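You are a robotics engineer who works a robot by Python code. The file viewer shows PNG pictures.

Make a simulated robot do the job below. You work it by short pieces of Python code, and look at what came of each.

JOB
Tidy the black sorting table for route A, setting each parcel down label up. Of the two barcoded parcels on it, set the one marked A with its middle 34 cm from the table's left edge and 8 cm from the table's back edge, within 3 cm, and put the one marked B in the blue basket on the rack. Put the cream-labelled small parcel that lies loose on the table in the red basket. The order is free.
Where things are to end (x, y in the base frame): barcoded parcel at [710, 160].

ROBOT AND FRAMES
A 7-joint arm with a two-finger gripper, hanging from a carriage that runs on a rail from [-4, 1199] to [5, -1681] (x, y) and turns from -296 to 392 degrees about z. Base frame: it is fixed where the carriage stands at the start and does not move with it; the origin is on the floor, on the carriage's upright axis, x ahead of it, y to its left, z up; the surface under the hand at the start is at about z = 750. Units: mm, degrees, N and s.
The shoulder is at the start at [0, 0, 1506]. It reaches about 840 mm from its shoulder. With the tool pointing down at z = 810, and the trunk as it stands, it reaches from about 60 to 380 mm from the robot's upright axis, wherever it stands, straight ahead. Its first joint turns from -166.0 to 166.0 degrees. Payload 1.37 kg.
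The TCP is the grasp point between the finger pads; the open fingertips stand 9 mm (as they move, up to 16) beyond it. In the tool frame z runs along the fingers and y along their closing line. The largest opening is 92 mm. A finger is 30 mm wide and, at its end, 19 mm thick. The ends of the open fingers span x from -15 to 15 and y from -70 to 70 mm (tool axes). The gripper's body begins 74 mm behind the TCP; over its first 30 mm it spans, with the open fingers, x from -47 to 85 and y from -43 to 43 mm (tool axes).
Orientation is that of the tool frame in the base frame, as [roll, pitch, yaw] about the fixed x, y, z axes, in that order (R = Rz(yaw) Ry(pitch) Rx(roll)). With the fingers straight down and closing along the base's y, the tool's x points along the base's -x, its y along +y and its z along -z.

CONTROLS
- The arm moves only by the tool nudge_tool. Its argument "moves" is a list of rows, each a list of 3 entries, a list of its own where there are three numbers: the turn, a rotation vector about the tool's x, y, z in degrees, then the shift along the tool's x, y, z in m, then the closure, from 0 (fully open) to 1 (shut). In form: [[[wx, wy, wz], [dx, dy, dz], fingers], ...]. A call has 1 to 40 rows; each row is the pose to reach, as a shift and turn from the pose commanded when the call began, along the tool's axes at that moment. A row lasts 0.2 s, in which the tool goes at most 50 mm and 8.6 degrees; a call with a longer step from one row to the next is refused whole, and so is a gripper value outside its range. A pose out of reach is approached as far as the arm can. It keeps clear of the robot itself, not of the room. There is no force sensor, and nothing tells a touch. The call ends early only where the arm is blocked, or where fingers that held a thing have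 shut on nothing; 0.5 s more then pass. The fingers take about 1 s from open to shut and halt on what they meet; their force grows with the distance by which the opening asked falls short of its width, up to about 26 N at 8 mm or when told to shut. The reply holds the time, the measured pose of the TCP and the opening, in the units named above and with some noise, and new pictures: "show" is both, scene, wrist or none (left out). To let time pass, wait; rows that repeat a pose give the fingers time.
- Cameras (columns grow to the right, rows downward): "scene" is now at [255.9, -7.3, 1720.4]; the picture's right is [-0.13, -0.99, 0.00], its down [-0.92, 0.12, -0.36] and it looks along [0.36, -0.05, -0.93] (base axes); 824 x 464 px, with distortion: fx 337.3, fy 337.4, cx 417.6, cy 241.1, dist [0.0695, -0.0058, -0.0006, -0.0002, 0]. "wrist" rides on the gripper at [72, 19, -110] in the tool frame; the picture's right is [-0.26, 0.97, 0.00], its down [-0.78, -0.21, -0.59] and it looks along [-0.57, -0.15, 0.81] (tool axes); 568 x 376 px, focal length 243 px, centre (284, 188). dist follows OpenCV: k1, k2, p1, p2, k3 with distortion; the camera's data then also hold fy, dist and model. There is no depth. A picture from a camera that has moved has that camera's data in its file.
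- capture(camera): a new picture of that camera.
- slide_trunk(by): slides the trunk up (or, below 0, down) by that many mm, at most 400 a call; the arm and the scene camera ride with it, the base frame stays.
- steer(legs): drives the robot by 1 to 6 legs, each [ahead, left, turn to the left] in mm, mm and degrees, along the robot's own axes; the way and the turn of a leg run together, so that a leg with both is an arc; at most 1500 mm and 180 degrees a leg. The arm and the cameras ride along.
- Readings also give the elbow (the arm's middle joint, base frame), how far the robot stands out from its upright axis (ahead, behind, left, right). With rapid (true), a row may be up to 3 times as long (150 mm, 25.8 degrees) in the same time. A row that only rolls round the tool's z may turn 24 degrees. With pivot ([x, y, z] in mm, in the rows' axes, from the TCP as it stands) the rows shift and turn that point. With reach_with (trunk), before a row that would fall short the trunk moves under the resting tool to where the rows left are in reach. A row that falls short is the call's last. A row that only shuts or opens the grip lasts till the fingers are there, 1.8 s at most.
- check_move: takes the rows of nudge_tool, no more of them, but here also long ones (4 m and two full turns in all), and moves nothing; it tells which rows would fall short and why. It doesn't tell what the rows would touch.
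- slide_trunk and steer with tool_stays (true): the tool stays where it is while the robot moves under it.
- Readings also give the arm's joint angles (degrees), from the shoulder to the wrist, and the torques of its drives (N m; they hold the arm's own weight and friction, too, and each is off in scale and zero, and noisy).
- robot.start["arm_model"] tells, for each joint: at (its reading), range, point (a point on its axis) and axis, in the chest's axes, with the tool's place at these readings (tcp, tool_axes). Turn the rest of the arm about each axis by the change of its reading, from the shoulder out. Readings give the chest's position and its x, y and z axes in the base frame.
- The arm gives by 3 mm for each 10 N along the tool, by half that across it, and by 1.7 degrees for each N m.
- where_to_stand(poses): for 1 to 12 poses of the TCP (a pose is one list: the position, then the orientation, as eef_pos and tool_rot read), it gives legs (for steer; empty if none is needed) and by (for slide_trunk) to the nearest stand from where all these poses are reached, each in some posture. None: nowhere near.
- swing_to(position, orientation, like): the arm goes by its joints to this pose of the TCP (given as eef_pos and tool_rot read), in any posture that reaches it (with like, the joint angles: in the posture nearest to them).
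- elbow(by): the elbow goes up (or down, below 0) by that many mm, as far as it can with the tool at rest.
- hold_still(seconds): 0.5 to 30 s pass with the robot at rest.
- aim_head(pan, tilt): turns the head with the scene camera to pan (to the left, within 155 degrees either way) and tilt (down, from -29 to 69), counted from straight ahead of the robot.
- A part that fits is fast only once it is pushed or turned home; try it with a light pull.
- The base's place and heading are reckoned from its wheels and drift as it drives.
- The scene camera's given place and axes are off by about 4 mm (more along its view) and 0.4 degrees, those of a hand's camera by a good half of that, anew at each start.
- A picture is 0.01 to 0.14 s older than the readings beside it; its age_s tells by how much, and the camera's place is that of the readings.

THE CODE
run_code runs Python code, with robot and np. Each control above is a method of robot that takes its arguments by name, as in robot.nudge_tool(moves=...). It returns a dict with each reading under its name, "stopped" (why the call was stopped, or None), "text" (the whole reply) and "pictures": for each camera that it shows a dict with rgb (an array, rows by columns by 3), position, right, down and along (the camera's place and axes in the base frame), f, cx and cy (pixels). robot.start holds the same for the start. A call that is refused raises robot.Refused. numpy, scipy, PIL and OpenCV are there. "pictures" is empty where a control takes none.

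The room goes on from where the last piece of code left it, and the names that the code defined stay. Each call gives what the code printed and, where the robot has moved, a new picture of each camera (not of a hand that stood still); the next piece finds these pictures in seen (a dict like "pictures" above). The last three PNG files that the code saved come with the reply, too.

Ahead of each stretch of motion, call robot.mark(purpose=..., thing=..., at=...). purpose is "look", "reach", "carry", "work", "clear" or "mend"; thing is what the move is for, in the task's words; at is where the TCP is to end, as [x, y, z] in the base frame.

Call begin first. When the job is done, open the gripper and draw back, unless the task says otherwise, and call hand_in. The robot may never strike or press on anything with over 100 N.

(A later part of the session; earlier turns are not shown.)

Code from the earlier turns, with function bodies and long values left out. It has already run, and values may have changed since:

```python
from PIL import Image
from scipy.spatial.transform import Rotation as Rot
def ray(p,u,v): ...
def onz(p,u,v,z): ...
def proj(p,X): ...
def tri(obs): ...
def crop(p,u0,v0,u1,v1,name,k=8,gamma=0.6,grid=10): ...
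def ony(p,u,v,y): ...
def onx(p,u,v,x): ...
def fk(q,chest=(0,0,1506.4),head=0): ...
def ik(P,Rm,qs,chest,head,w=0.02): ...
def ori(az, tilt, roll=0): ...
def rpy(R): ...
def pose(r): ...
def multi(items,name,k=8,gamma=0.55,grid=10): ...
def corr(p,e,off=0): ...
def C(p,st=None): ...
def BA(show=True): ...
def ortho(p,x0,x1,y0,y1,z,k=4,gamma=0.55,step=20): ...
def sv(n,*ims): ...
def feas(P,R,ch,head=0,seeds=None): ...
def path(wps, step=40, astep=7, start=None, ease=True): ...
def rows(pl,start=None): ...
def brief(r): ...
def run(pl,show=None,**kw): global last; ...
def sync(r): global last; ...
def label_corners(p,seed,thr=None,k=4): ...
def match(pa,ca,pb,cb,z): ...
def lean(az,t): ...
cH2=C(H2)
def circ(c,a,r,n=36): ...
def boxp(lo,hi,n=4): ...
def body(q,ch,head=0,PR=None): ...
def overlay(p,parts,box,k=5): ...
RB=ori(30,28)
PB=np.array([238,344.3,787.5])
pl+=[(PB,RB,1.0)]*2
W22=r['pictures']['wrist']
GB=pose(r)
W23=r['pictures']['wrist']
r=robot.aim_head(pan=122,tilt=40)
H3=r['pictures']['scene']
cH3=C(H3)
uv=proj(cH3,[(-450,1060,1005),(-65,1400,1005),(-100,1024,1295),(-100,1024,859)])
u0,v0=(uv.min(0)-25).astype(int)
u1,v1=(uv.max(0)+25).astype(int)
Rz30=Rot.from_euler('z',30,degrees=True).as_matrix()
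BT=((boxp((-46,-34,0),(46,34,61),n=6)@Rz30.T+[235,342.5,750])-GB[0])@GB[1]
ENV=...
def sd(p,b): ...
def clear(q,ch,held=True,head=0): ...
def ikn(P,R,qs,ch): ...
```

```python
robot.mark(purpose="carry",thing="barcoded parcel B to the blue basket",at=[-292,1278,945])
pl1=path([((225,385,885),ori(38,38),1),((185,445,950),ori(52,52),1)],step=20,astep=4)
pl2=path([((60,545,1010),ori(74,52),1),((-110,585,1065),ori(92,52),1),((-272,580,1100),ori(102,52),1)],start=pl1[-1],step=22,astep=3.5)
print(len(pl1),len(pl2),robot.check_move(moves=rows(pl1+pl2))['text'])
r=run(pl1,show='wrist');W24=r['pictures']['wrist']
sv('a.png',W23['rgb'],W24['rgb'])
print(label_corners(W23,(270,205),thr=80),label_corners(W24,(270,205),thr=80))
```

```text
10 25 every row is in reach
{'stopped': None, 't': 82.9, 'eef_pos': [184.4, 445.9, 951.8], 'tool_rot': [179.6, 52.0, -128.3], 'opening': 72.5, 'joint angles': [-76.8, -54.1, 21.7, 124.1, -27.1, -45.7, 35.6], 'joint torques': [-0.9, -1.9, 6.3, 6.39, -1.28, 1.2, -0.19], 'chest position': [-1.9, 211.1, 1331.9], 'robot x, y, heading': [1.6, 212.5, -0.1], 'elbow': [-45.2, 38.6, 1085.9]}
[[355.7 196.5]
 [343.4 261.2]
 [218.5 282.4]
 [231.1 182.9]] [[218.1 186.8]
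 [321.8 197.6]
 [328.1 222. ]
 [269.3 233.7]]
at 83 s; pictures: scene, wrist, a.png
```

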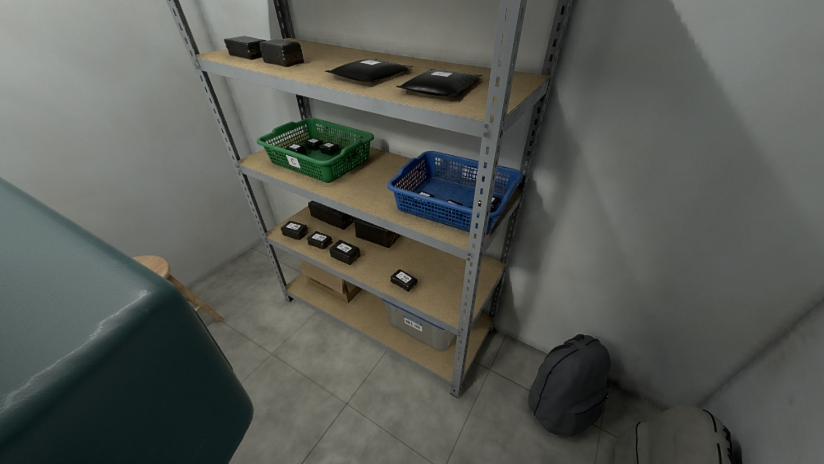

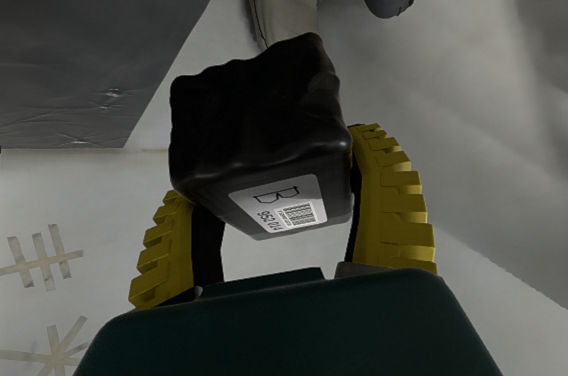

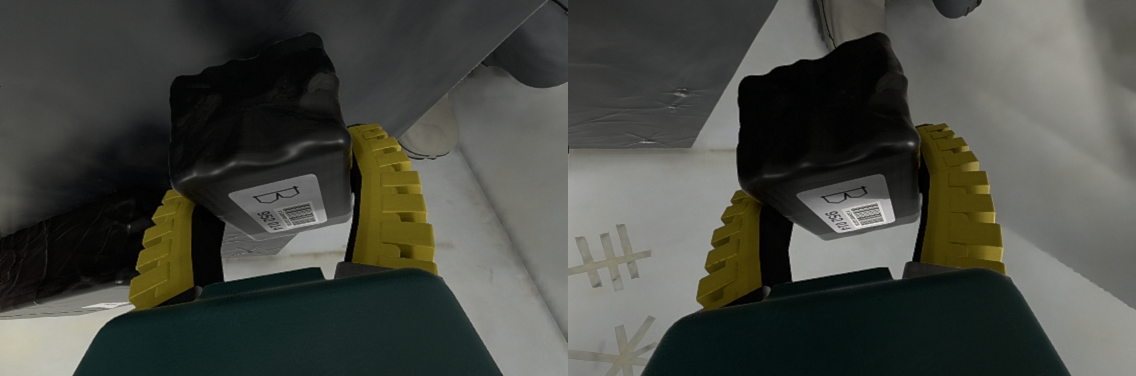

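```python
r=run(pl2)
W25=robot.capture(camera='wrist')['pictures']['wrist'];H4=robot.capture(camera='scene')['pictures']['scene']
crop(W25,0,0,568,376,'a.png',k=3,gamma=.7,grid=20)
```

```text
{'stopped': None, 't': 88.2, 'eef_pos': [-271.6, 580.2, 1101.5], 'tool_rot': [179.9, 52.1, -78.0], 'opening': 72.5, 'joint angles': [-149.4, -13.7, 43.7, 97.8, -35.4, -87.4, 35.6], 'joint torques': [-0.25, 7.92, 11.79, 5.18, -1.18, 1.37, -0.26], 'chest position': [-1.8, 211.1, 1331.9], 'robot x, y, heading': [1.6, 212.5, -0.1], 'elbow': [-62.9, 248.9, 1060.4]}
at 88 s; pictures: scene, wrist, a.png
```

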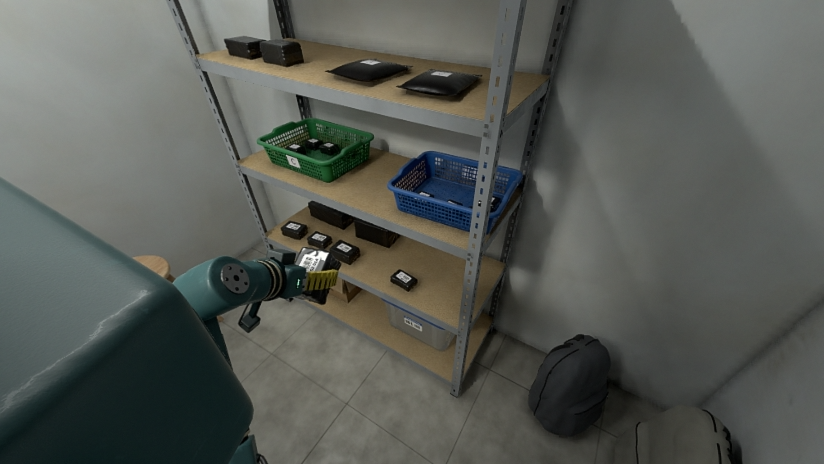

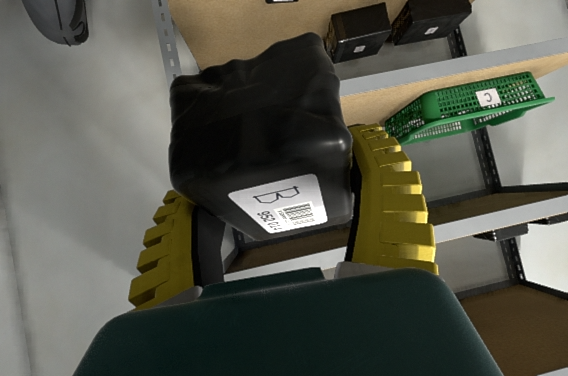

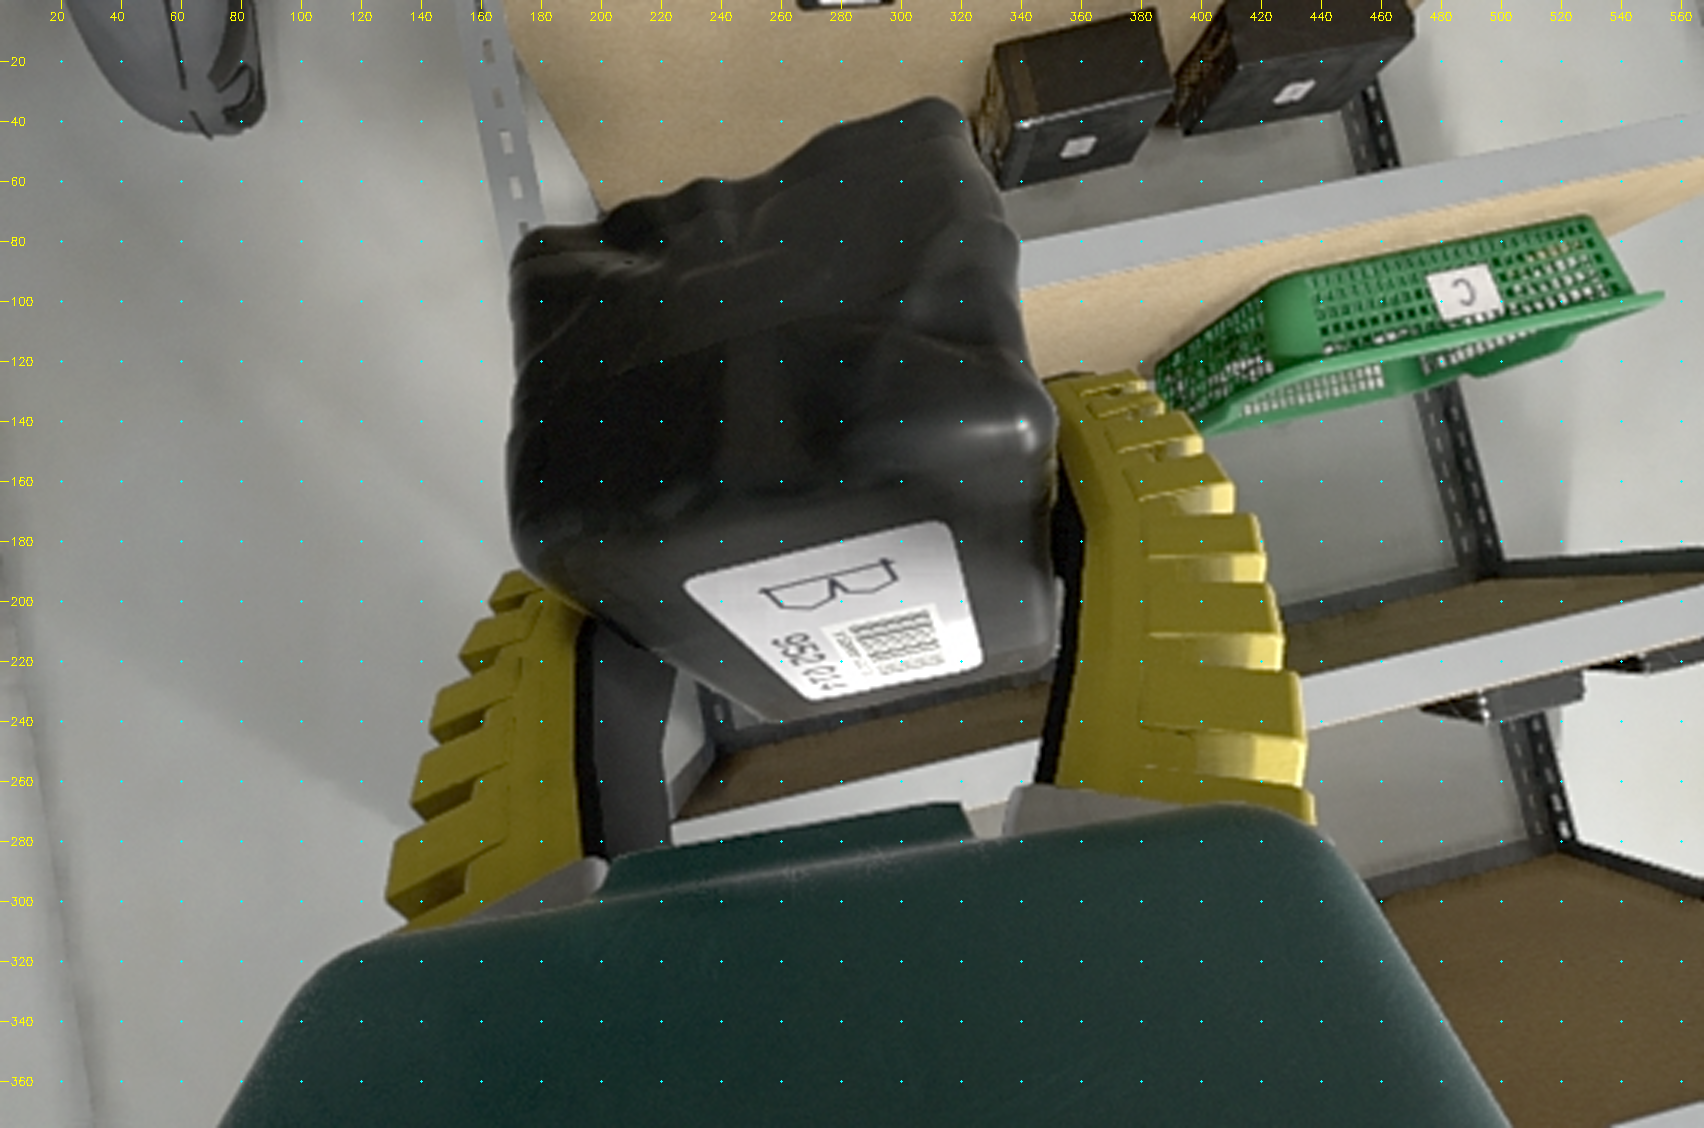

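```python
def plane(p,a,b):
    o,r1=ray(p,*a);_,r2=ray(p,*b);n=np.cross(r1,r2);return n,n@o
def line_at(pl1,pl2,x): return np.linalg.solve(np.array([pl1[0],pl2[0],[1,0,0]]),[pl1[1],pl2[1],x])
cH4=C(H4)
for n,w,h in [('beam bot',((224,273.5),(567,193.5)),((358,110),(481,136.7))),('beam top',((435,242),(567,212)),((372,97),(483,120.3))),
              ('shelf top',((340,97.5),(567,52)),((358,211),(466.7,250.3))),('shelf beam bot',((340,79.5),(567,36.5)),((358,219.7),(465,260.3)))]:
    print(n,[line_at(plane(W25,*w),plane(cH4,*h),x) for x in (-150,-300,-600)])
cl=label_corners(W25,(481,97),thr=130);print(cl.mean(0),tri([(W25,*cl.mean(0)),(cH4,293,161.7)]))
print('green rim corner',tri([(W25,554,98),(cH4,256.8,141)]))
print('back beam',ony(W25,290,240,1430),ony(W25,290,232,1440))
# blue basket rim height from its verticality and symmetry
for z in (990,1000,1010,1020):
    f=[onz(cH4,*u,z) for u in [(400,188.5),(470,208.5)]];b=[onz(cH4,*u,z) for u in [(440,152.7),(510,168.3)]]
    print(z,f,b)
print('base front',onz(cH4,402,211.7,903),onz(cH4,469,231.5,903),'floor back',onz(cH4,435,177,908),onz(cH4,472,186.5,908))
sv('a.png',ortho(cH4,-500,-40,1020,1440,945,k=1.6,step=50,gamma=.8),ortho(cH2,-500,-40,1020,1440,945,k=1.6,step=50,gamma=.8))
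parts=body(r['joint angles'],r['chest position'],-0.18,pose(r));parts['B']=pose(r)[0]+BT@pose(r)[1].T
sv('b.png',overlay(cH4,parts,(165,230,360,345),k=7))
```

```text
beam bot [array([-150. , 1035.2, 1252.1]), array([-300. , 1033.5, 1250.9]), array([-600. , 1030.1, 1248.5])]
beam top [array([-150. , 1038. , 1290.3]), array([-300. , 1037.2, 1290.6]), array([-600. , 1035.7, 1291.3])]
shelf top [array([-150. , 1022.2,  899.6]), array([-300. , 1019.1,  899.6]), array([-600. , 1012.9,  899.6])]
shelf beam bot [array([-150. , 1029.6,  850. ]), array([-300. , 1025.8,  851.5]), array([-600. , 1018.3,  854.6])]
[487.9  97.1] (array([-922.5, 1095.9,  949.1]), [1.5, 1.5])
green rim corner (array([-1116.2,  1096.4,   988.9]), [1.1, 1.1])
back beam [-298.4 1430.  1274.6] [-305.5 1440.  1244.9]
990 [array([-407.1, 1095.2,  990. ]), array([-155.5, 1109.1,  990. ])] [array([-422. , 1405.2,  990. ]), array([-139.7, 1422.5,  990. ])]
1000 [array([-397.6, 1081.5, 1000. ]), array([-150.3, 1095.2, 1000. ])] [array([-412.2, 1386.3, 1000. ]), array([-134.6, 1403.3, 1000. ])]
1010 [array([-388.1, 1067.8, 1010. ]), array([-145. , 1081.2, 1010. ])] [array([-402.5, 1367.4, 1010. ]), array([-129.6, 1384.1, 1010. ])]
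1020 [array([-378.6, 1054.1, 1020. ]), array([-139.7, 1067.3, 1020. ])] [array([-392.7, 1348.4, 1020. ]), array([-124.6, 1364.9, 1020. ])]
base front [-397.4 1088.   903. ] [-148.8 1107.6  903. ] floor back [-413.7 1355.4  908. ] [-255.3 1364.7  908. ]
at 88 s; pictures: a.png, b.png
```

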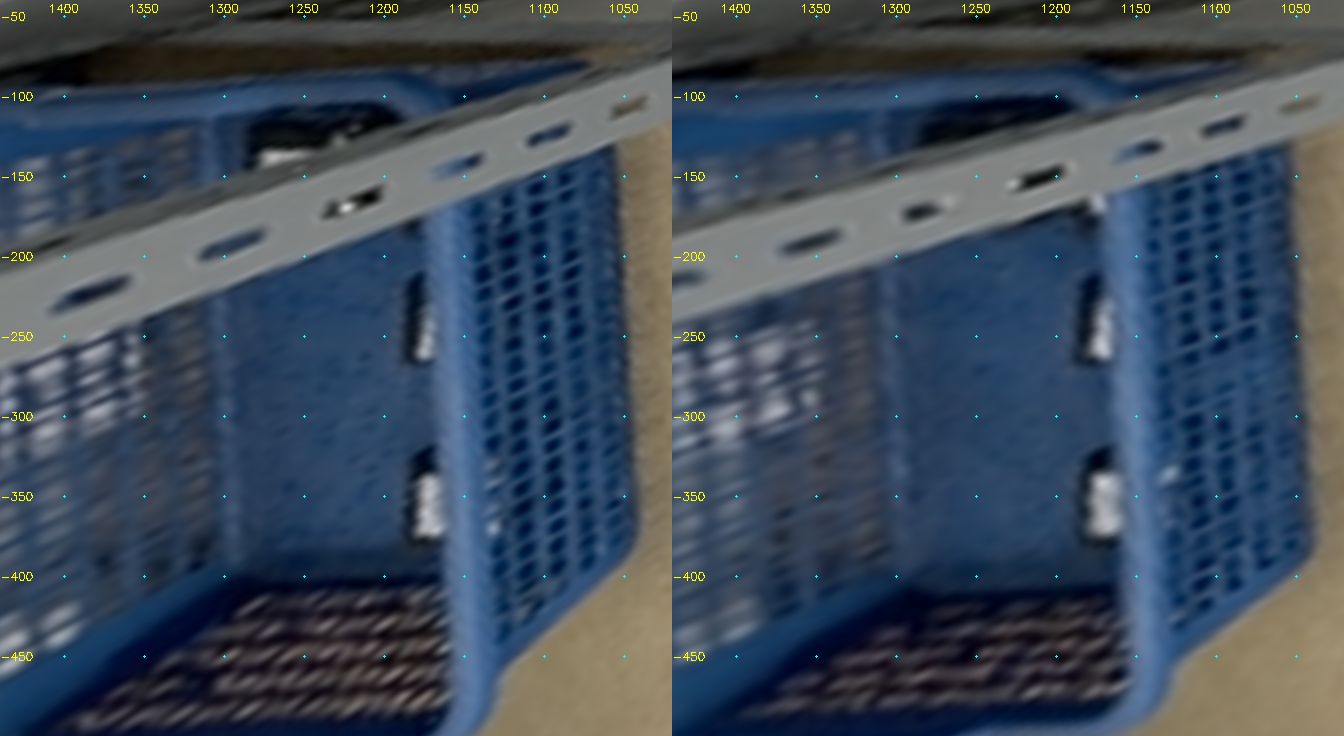

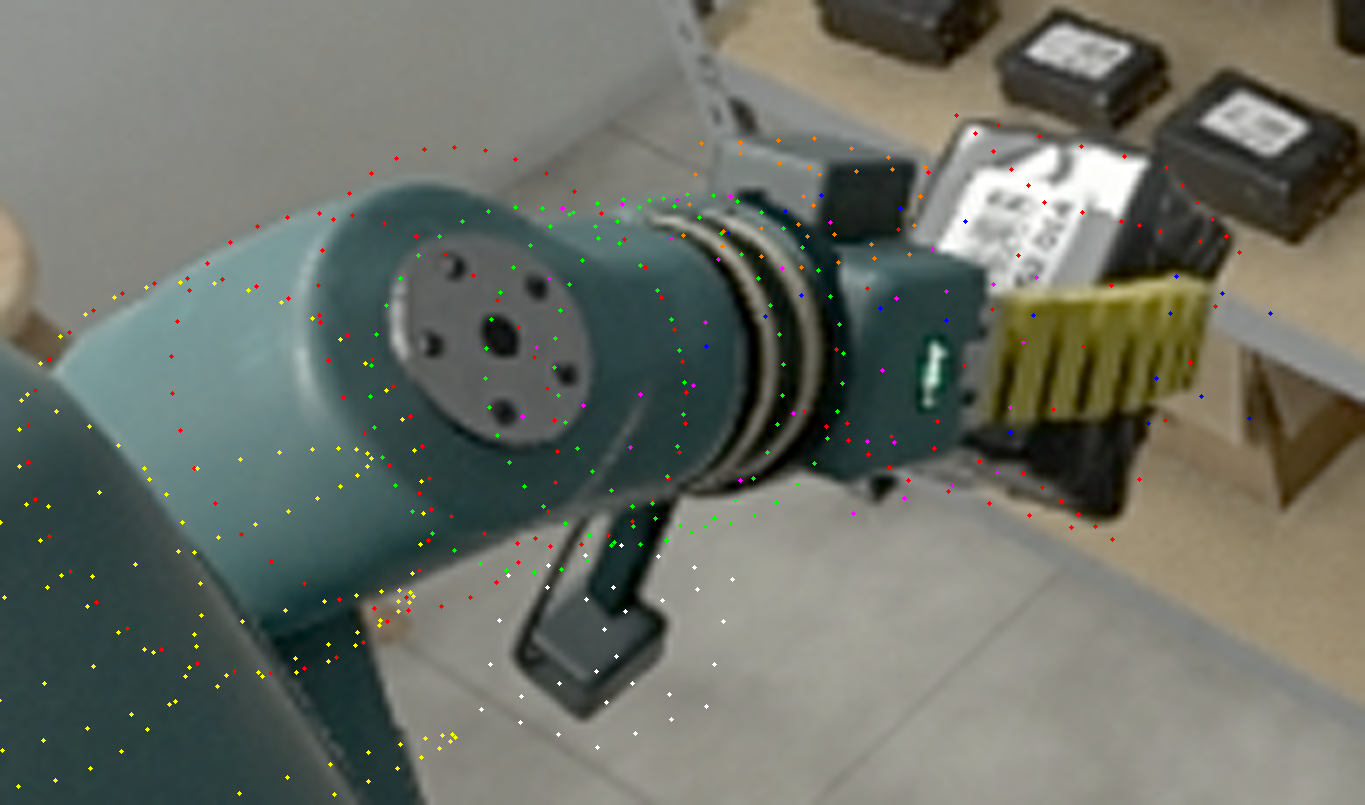

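```python
ENV.update(beam=((-1200,1024,1250),(-80,1450,1300)),front=((-455,1066,900),(-65,1103,1006)),small=((-385,1100,900),(-100,1198,955)))
def body(q,ch,head=0,PR=None):
    P,R,pts,axs=fk(q,ch,head);d=np.zeros(3) if PR is None else PR[0]-P
    w=pts[5];a6=axs[5];f=axs[4];e=w-60*a6
    parts=dict(
     j6=np.vstack([circ(w+a6*s_,a6,r_) for s_,r_ in ((-28,39),(5,38),(27,35),(38,22))]),
     j7=np.vstack([circ(w+R[:,2]*s_,R[:,2],36) for s_ in (40,70,90)]),
     fore=np.vstack([circ(e+a6*s_,a6,38) for s_ in (-26,28)]+[circ(e-f*s_,f,40) for s_ in range(0,260,20)]),
     elb=np.vstack([circ(pts[3]+axs[3]*s_,axs[3],52) for s_ in (-45,45)]+[circ(pts[2]+axs[3]*s_,axs[3],55) for s_ in (-50,50)]),
     palm=P+boxp((-25,-45,-130),(25,45,-74))@R.T,
     cam=P+boxp((60,4,-130),(88,36,-100))@R.T,
     fing=P+np.array([[x,s_*y,z] for x in (-15,15) for s_ in (-1,1) for y,z in ((45,-72),(60,-31),(73,1),(53,10),(35,16))])@R.T)
    return {k:v+d for k,v in parts.items()}
ys=700;ch=(0,ys,1332);q=np.array(r['joint angles'])
for y,x in [(1068,-272),(1110,-276),(1135,-279),(1160,-282),(1190,-285),(1220,-288),(1250,-291),(1278,-293)]:
    res=[]
    for t in ((52,56,60) if y<1230 else (36,42,48,54)):
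        best=None
        for z in range(990,1115,8):
            q1,e=ikn((x,y,z),ori(102,t),q,ch);c_=clear(q1,ch)
            if best is None or c_[0][0]>best[0]: best=(c_[0][0],t,z,c_[:2],q1)
        res.append(best)
    q=res[1][4];print(y,[b[:3] for b in res],res[1][3],q.round())
```

```text
1068 [(47, 52, 1110), (49, 56, 1110), (46, 60, 1110)] [(49, 'B', 'front'), (57, 'j7', 'beam')] [-150.  -15.   42.   99.  -39.  -84.   37.]
1110 [(32, 52, 1094), (37, 56, 1102), (41, 60, 1110)] [(37, 'j7', 'beam'), (38, 'B', 'front')] [-145.  -10.   41.   93.  -35.  -79.   35.]
1135 [(22, 52, 1086), (30, 56, 1094), (36, 60, 1102)] [(30, 'B', 'front'), (30, 'j7', 'beam')] [-142.   -6.   39.   89.  -33.  -76.   34.]
1160 [(18, 52, 1062), (26, 56, 1070), (32, 60, 1078)] [(26, 'B', 'front'), (27, 'j6', 'beam')] [-139.   -3.   36.   84.  -32.  -70.   35.]
1190 [(25, 52, 1038), (29, 56, 1054), (30, 60, 1062)] [(29, 'j6', 'beam'), (32, 'cam', 'front')] [-136.    1.   34.   78.  -31.  -66.   35.]
1220 [(24, 52, 1038), (28, 56, 1054), (30, 60, 1062)] [(28, 'j6', 'beam'), (31, 'cam', 'front')] [-134.    7.   32.   72.  -29.  -63.   33.]
1250 [(13, 36, 1014), (18, 42, 1022), (24, 48, 1030), (29, 54, 1046)] [(18, 'B', 'small'), (21, 'j6', 'beam')] [-130.   20.   29.   59.  -19.  -71.   28.]
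1278 [(30, 36, 998), (27, 42, 990), (25, 48, 1006), (30, 54, 1046)] [(27, 'B', 'back'), (29, 'cam', 'front')] [-128.   27.   23.   50.  -19.  -62.   29.]
at 88 s; pictures: none, as the robot has not moved
```

```python
r=sync(robot.steer(legs=[[0,480,0]]))
print(r['text'])
H5=r['pictures']['scene'];W26=robot.capture(camera='wrist')['pictures']['wrist']
Image.fromarray(H5['rgb']).resize((1648,928),Image.LANCZOS).save('h.png')
crop(W26,0,0,568,376,'a.png',k=3,gamma=.7,grid=20)
```

```text
{'stopped': None, 't': 91.2, 'eef_pos': [-274.9, 1053.2, 1102.8], 'tool_rot': [179.8, 52.0, -77.9], 'opening': 72.5, 'joint angles': [-149.4, -13.7, 43.7, 97.8, -35.4, -87.3, 35.6], 'joint torques': [-0.65, 8.84, 11.58, 4.88, -1.28, 1.2, -0.23], 'chest position': [-1.9, 686.3, 1329.6], 'robot x, y, heading': [-3.9, 687.3, 0.3], 'elbow': [-63.1, 721.9, 1061.2]}
t: 91.2
eef_pos: [-274.9, 1053.2, 1102.8]
tool_rot: [179.8, 52.0, -77.9]
opening: 72.5
joint angles: [-149.4, -13.7, 43.7, 97.8, -35.4, -87.3, 35.6]
joint torques: [-0.65, 8.84, 11.58, 4.88, -1.28, 1.2, -0.23]
elbow: [-63.1, 721.9, 1061.2]
trunk travel left (down, up): [-369.0, 291.0]
robot x, y, heading: [-3.9, 687.3, 0.3]
stands out: [292.0, 327.0, 398.0, 95.0]
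chest position: [-1.9, 686.3, 1329.6]
chest axes: [[1.0, 0.0026, 0.0], [-0.0026, 1.0, 0.0], [0.0, 0.0, 1.0]]
head pan, tilt: [121.9, 40.0]
at 91 s; pictures: scene, wrist, h.png, a.png
```

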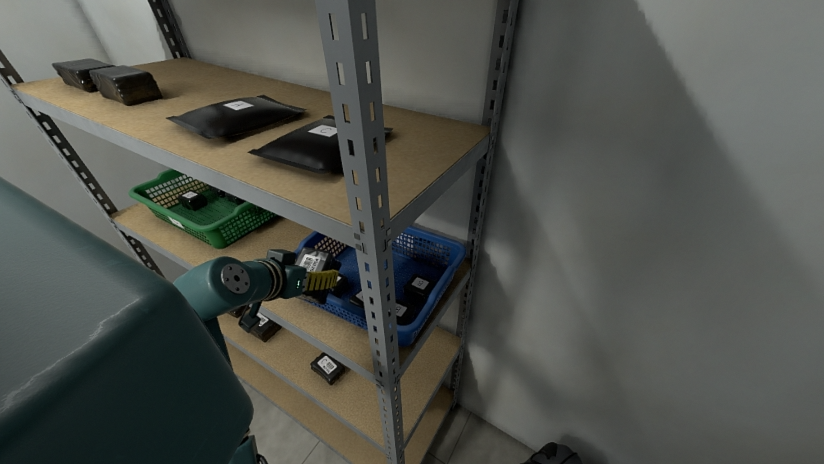

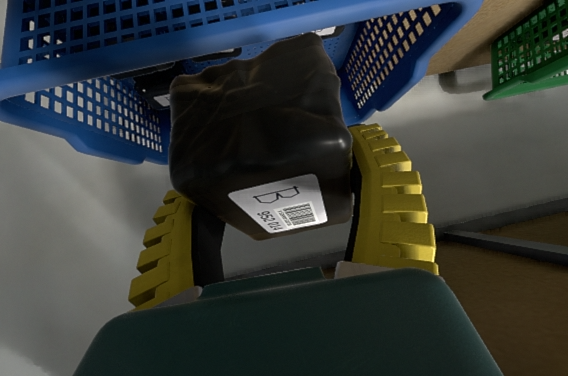

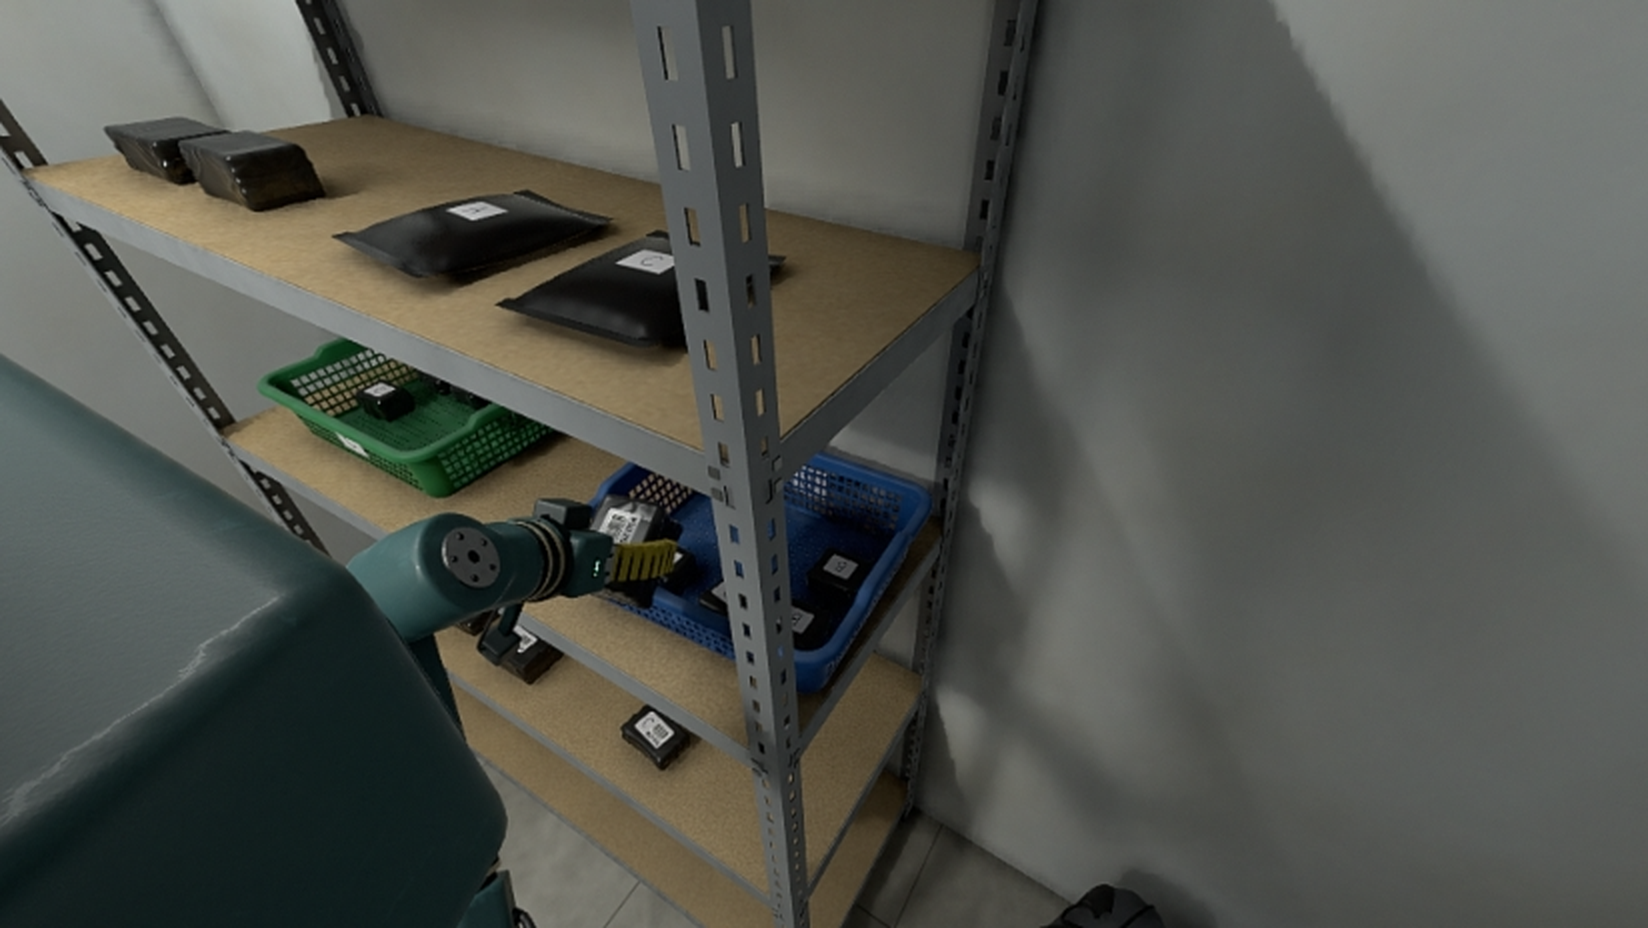

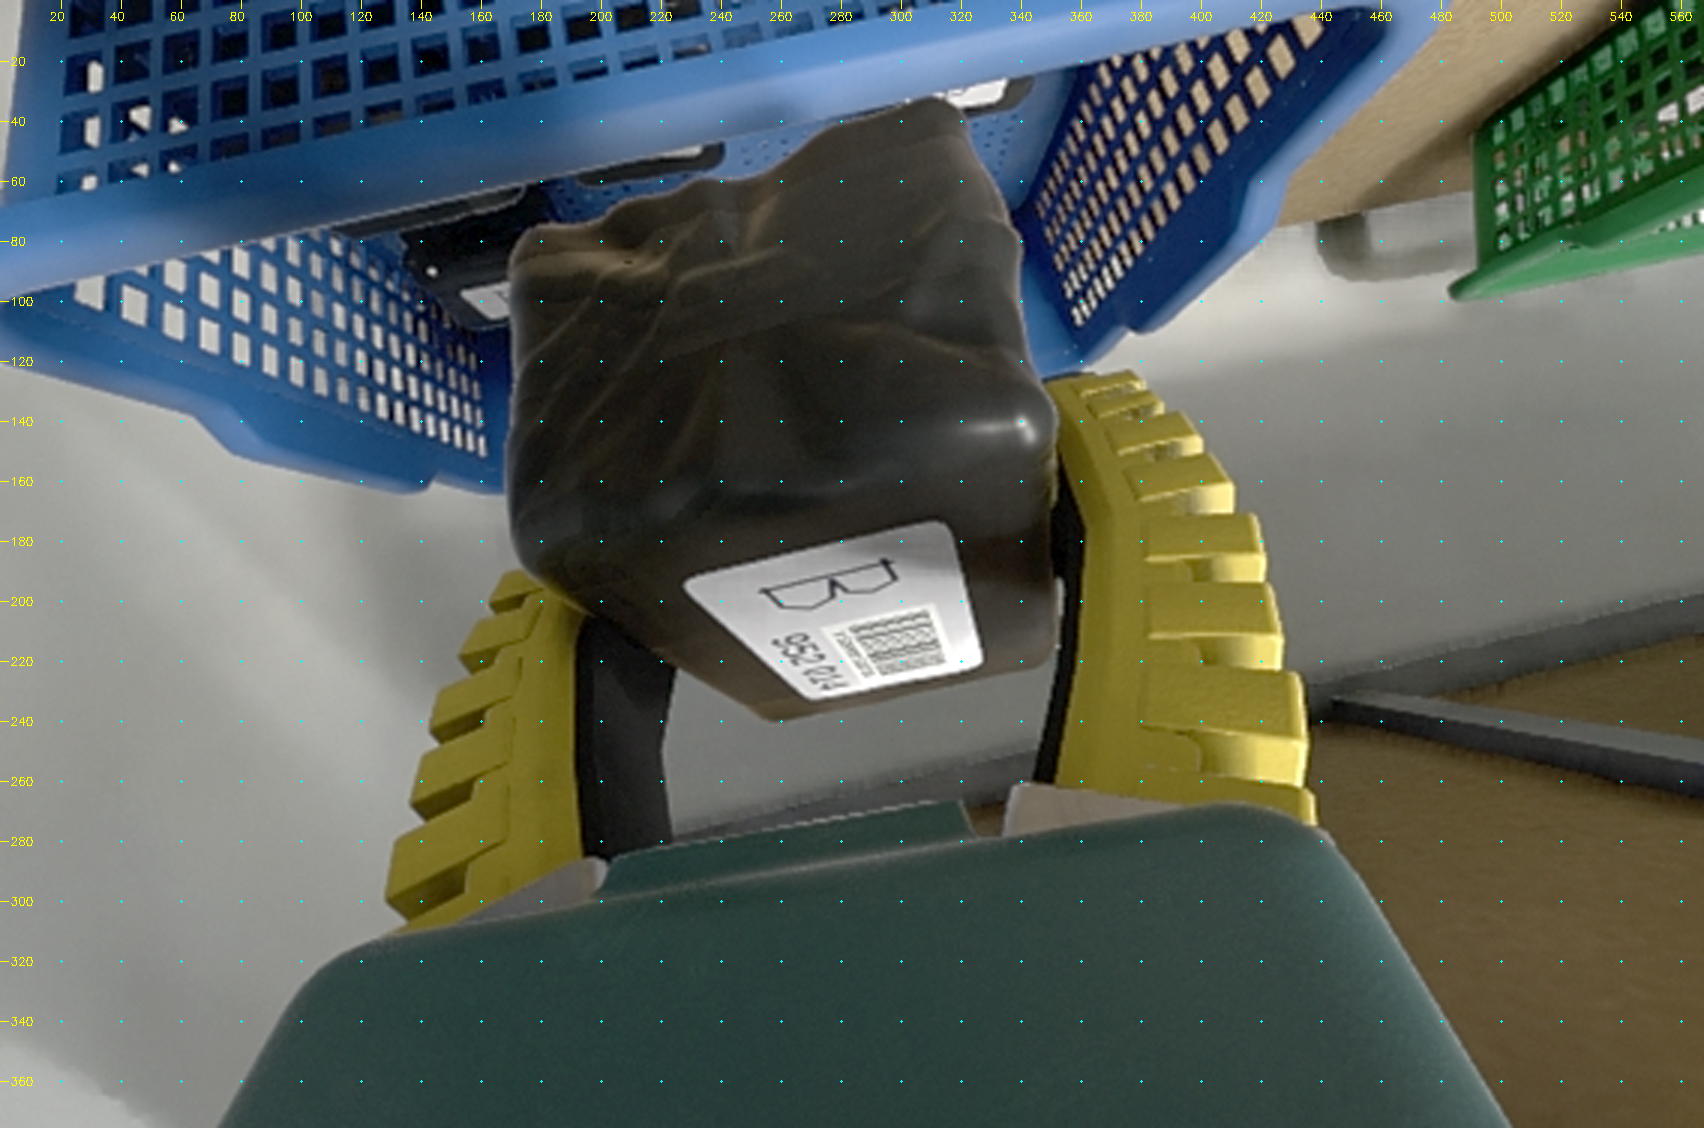

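```python
cH5=C(H5)
crop(H5,280,195,480,360,'a.png',k=7,gamma=.6)
print('rim far edge',[line_at(plane(W26,(20,95),(420,2.5)),plane(cH4,(410,190),(470,207.3)),x) for x in (-150,-300,-400)])
print('beam bot',[line_at(plane(W25,(224,273.5),(567,193.5)),plane(cH5,(200,180.5),(350,245.5)),x) for x in (-150,-300,-400)])
print('rivet',tri([(cH3,485.8,125.7),(cH5,356.8,236)]),'hole',tri([(cH3,485,165),(cH5,369,284)]), 'rivet3',tri([(cH3,468.7,254),(cH5,377.5,379.5)]))
print('handle L far',tri([(W26,383,111),(cH4,414,157.5)]),'near',tri([(W26,424,77),(cH4,400.5,167)]))
print('small far edge',line_at(plane(W26,(200,61.5),(238,55)),plane(cH4,(450,199.3),(461,202.7)),-240),line_at(plane(W26,(322,39),(340,35)),plane(cH4,(421,191),(432,194)),-350))
print('brace',onz(W26,560,250,1255))
RP=ori(102,28)
wpsIn=[((-277,1110,1101),ori(102,57),1),((-279,1137,1092),ori(102,58),1),((-282,1162,1072),ori(102,58),1),((-285,1195,1055),ori(102,57),1),((-290,1245,1045),ori(102,53),1),((-293,1272,1015),ori(102,45),1),((-293,1276,990),ori(102,35),1),((-293,1276,968),RP,1)]
plIn=path(wpsIn,step=16,astep=3)
print(len(plIn),robot.check_move(moves=rows(plIn+[(np.array([-293,1276,942.]),RP,1)]))['text'])
q=np.array(r['joint angles']);ch=r['chest position']
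for P,R,g in plIn:
    q,e=ikn(P,R,q,ch);print(P.round(),q.round(),round(e,1),clear(q,ch)[:2])
```

```text
rim far edge [array([-150. , 1236.3,  905.6]), array([-300. , 1481.2,  729.3]), array([-400. , 1644.4,  611.8])]
beam bot [array([-150. , 1033.3, 1251.7]), array([-300. , 1033.3, 1250.8]), array([-400. , 1033.3, 1250.3])]
rivet (array([-111.4, 1027.3, 1283.9]), [0.1, 0.1]) hole (array([-101.4, 1029.6, 1187.6]), [1.4, 1.4]) rivet3 (array([-112.9, 1030.2,  881.8]), [1.1, 1.1])
handle L far (array([-460.6, 1274. , 1013.9]), [1.4, 1.4]) near (array([-474.3, 1197.2, 1005.4]), [1.9, 1.9])
small far edge [-240.  1206.5  931.9] [-350.  1177.5  949.3]
brace [-626.6 1229.7 1255. ]
23 every row is in reach
[-275. 1063. 1103.] [-148.  -13.   43.   97.  -35.  -86.   35.] 0.0 [(47, 'B', 'front'), (58, 'j7', 'beam')]
[-276. 1079. 1102.] [-146.  -11.   42.   95.  -35.  -83.   35.] 0.0 [(40, 'B', 'front'), (50, 'j7', 'beam')]
[-276. 1094. 1102.] [-145.  -10.   42.   93.  -35.  -80.   34.] 0.0 [(38, 'B', 'front'), (46, 'j7', 'beam')]
[-277. 1109. 1101.] [-143.   -8.   41.   91.  -34.  -77.   34.] 0.0 [(36, 'B', 'front'), (41, 'j7', 'beam')]
[-278. 1124. 1098.] [-141.   -7.   40.   89.  -34.  -75.   34.] 0.0 [(33, 'B', 'front'), (39, 'j7', 'beam')]
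[-279. 1139. 1091.] [-140.   -5.   38.   87.  -33.  -72.   34.] 0.0 [(27, 'B', 'front'), (36, 'j7', 'beam')]
[-281. 1151. 1082.] [-139.   -3.   37.   85.  -33.  -70.   34.] 0.0 [(24, 'B', 'front'), (33, 'j6', 'beam')]
[-282. 1163. 1072.] [-137.   -2.   36.   82.  -32.  -67.   34.] 0.0 [(29, 'B', 'front'), (32, 'j6', 'beam')]
[-283. 1176. 1063.] [-136.    1.   34.   79.  -31.  -65.   34.] 0.0 [(30, 'j6', 'beam'), (37, 'B', 'front')]
[-285. 1190. 1057.] [-135.    3.   33.   76.  -30.  -64.   34.] 0.0 [(30, 'j6', 'beam'), (32, 'cam', 'front')]
[-286. 1205. 1053.] [-133.    6.   32.   73.  -29.  -63.   33.] 0.0 [(29, 'cam', 'front'), (30, 'j6', 'beam')]
[-288. 1221. 1050.] [-132.   10.   31.   69.  -27.  -63.   32.] 0.0 [(29, 'cam', 'front'), (29, 'j6', 'beam')]
[-289. 1237. 1048.] [-131.   13.   30.   66.  -26.  -62.   31.] 0.0 [(28, 'j6', 'beam'), (30, 'cam', 'front')]
[-290. 1249. 1043.] [-130.   17.   29.   62.  -24.  -62.   30.] 0.0 [(27, 'j6', 'beam'), (30, 'cam', 'front')]
[-292. 1262. 1031.] [-128.   21.   27.   57.  -22.  -62.   29.] 0.0 [(30, 'j6', 'beam'), (32, 'cam', 'front')]
[-293. 1271. 1019.] [-128.   25.   25.   53.  -21.  -62.   28.] 0.0 [(33, 'B', 'back'), (33, 'B', 'small')]
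[-293. 1273. 1010.] [-127.   28.   24.   50.  -19.  -63.   28.] 0.0 [(32, 'B', 'back'), (32, 'B', 'small')]
[-293. 1275. 1003.] [-127.   31.   23.   47.  -17.  -65.   27.] 0.0 [(30, 'B', 'small'), (32, 'B', 'back')]
[-293. 1276.  996.] [-126.   33.   22.   45.  -16.  -66.   26.] 0.0 [(28, 'B', 'small'), (32, 'B', 'back')]
[-293. 1276.  988.] [-126.   36.   21.   42.  -14.  -67.   26.] 0.0 [(26, 'B', 'small'), (34, 'B', 'back')]
[-293. 1276.  980.] [-125.   40.   19.   38.  -13.  -68.   25.] 0.0 [(24, 'B', 'small'), (35, 'B', 'back')]
[-293. 1276.  972.] [-125.   43.   17.   35.  -12.  -68.   25.] 0.0 [(23, 'B', 'small'), (37, 'B', 'back')]
[-293. 1276.  968.] [-125.   44.   16.   33.  -11.  -68.   25.] 0.0 [(22, 'B', 'small'), (38, 'B', 'back')]
at 91 s; pictures: scene, wrist, a.png
```

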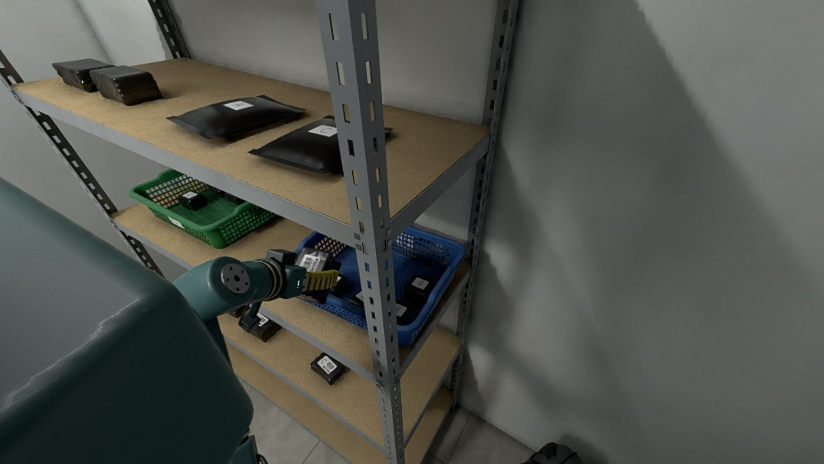

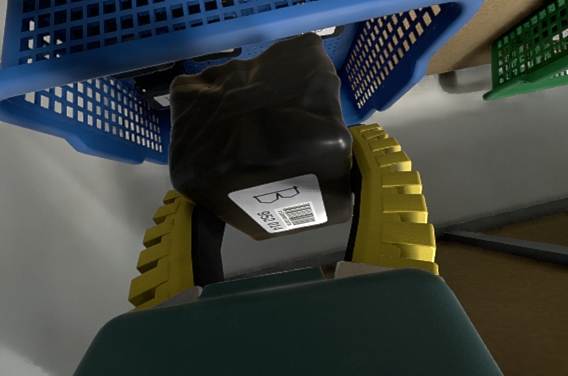

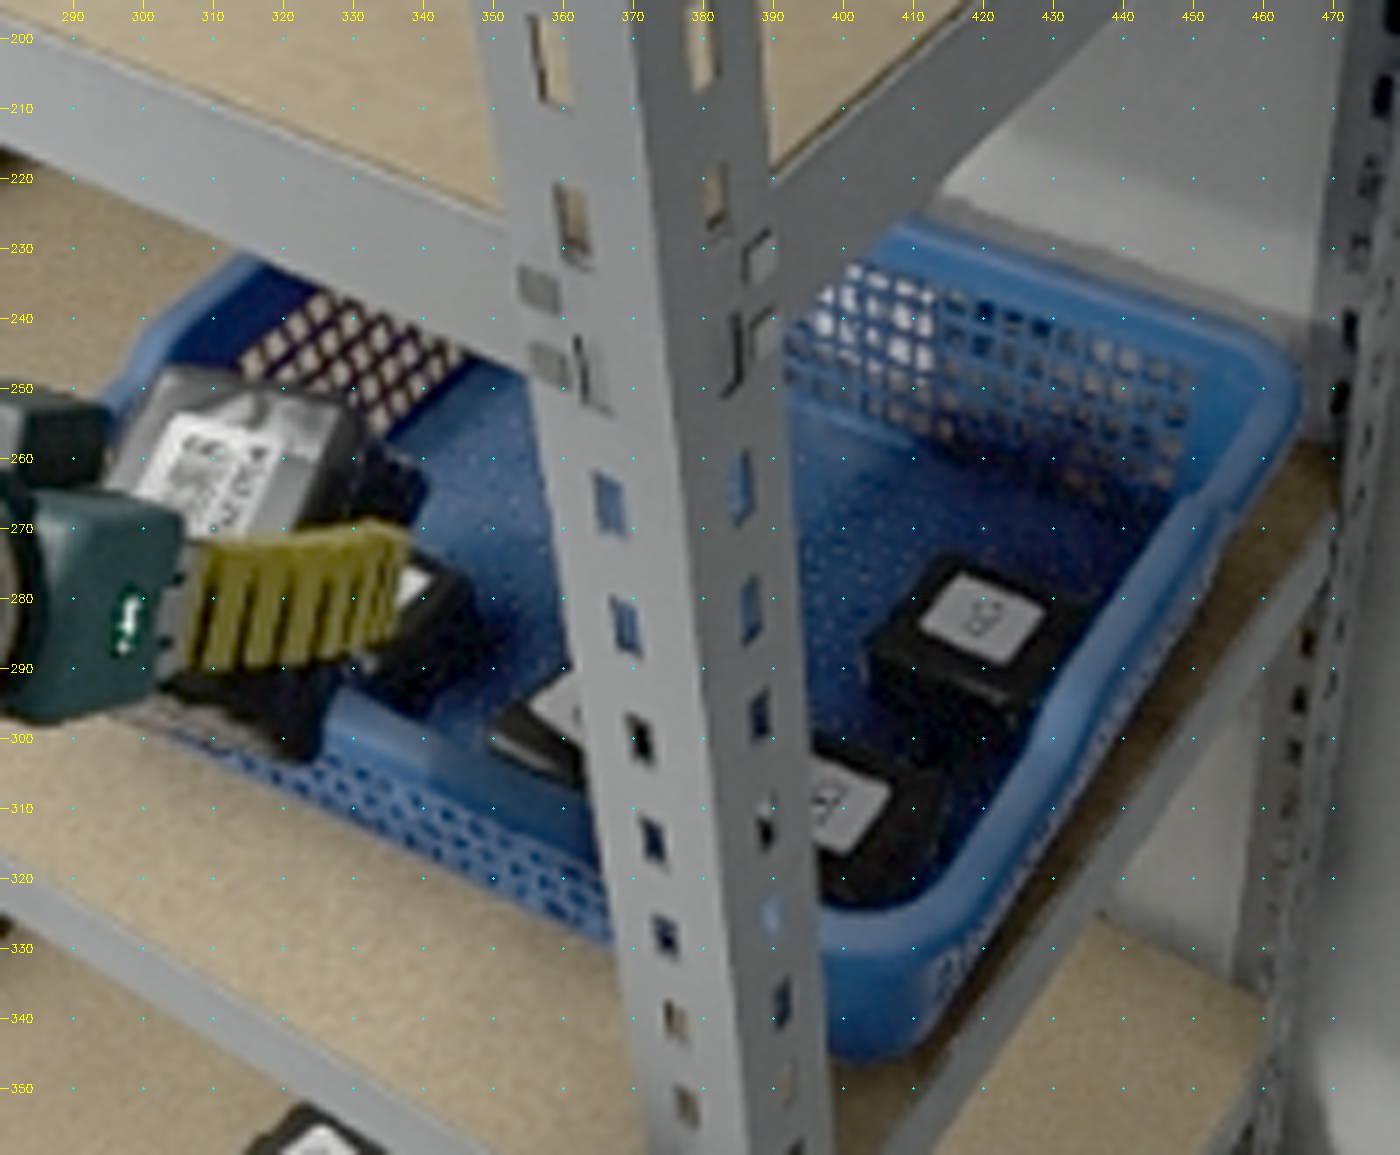

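```python
n_,d_=plane(W26,(20,95),(420,2.5));o,rr=ray(cH5,345,299);rim=o+rr*(d_-n_@o)/(n_@rr);print('rim inner top',rim)
wpsIn=[((-277,1114,1101),ori(102,57),1),((-279,1142,1092),ori(102,58),1),((-282,1167,1072),ori(102,58),1),((-286,1200,1055),ori(102,57),1),((-292,1250,1044),ori(102,53),1),((-296,1277,1015),ori(102,45),1),((-297,1281,990),ori(102,35),1),((-297,1281,968),RP,1)]
plIn=path(wpsIn,step=16,astep=3)
t_=robot.check_move(moves=rows(plIn+[(np.array([-297,1281,942.]),RP,1)]))['text'];print(t_)
if rim[2]<1010 and rim[1]<1112 and t_.startswith('every'):
    robot.mark(purpose="carry",thing="barcoded parcel B to the blue basket",at=[-297,1281,944])
    r=run(plIn)
    H6=robot.capture(camera='scene')['pictures']['scene'];W27=robot.capture(camera='wrist')['pictures']['wrist']
    crop(H6,250,180,480,360,'a.png',k=6,gamma=.6)
    crop(W27,0,0,568,376,'b.png',k=3,gamma=.6,grid=20)
```

```text
rim inner top [-248.  1099.9  993. ]
every row is in reach
{'stopped': None, 't': 96.2, 'eef_pos': [-297.7, 1281.1, 967.9], 'tool_rot': [180.0, 27.8, -77.9], 'opening': 72.5, 'joint angles': [-124.9, 47.4, 14.0, 29.8, -11.7, -65.7, 25.5], 'joint torques': [-0.39, 20.58, 14.61, 6.03, -1.07, 0.8, -0.26], 'chest position': [-1.9, 686.8, 1329.6], 'robot x, y, heading': [-3.9, 687.7, 0.4], 'elbow': [-160.3, 909.1, 1183.0]}
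at 96 s; pictures: scene, wrist, a.png, b.png
```

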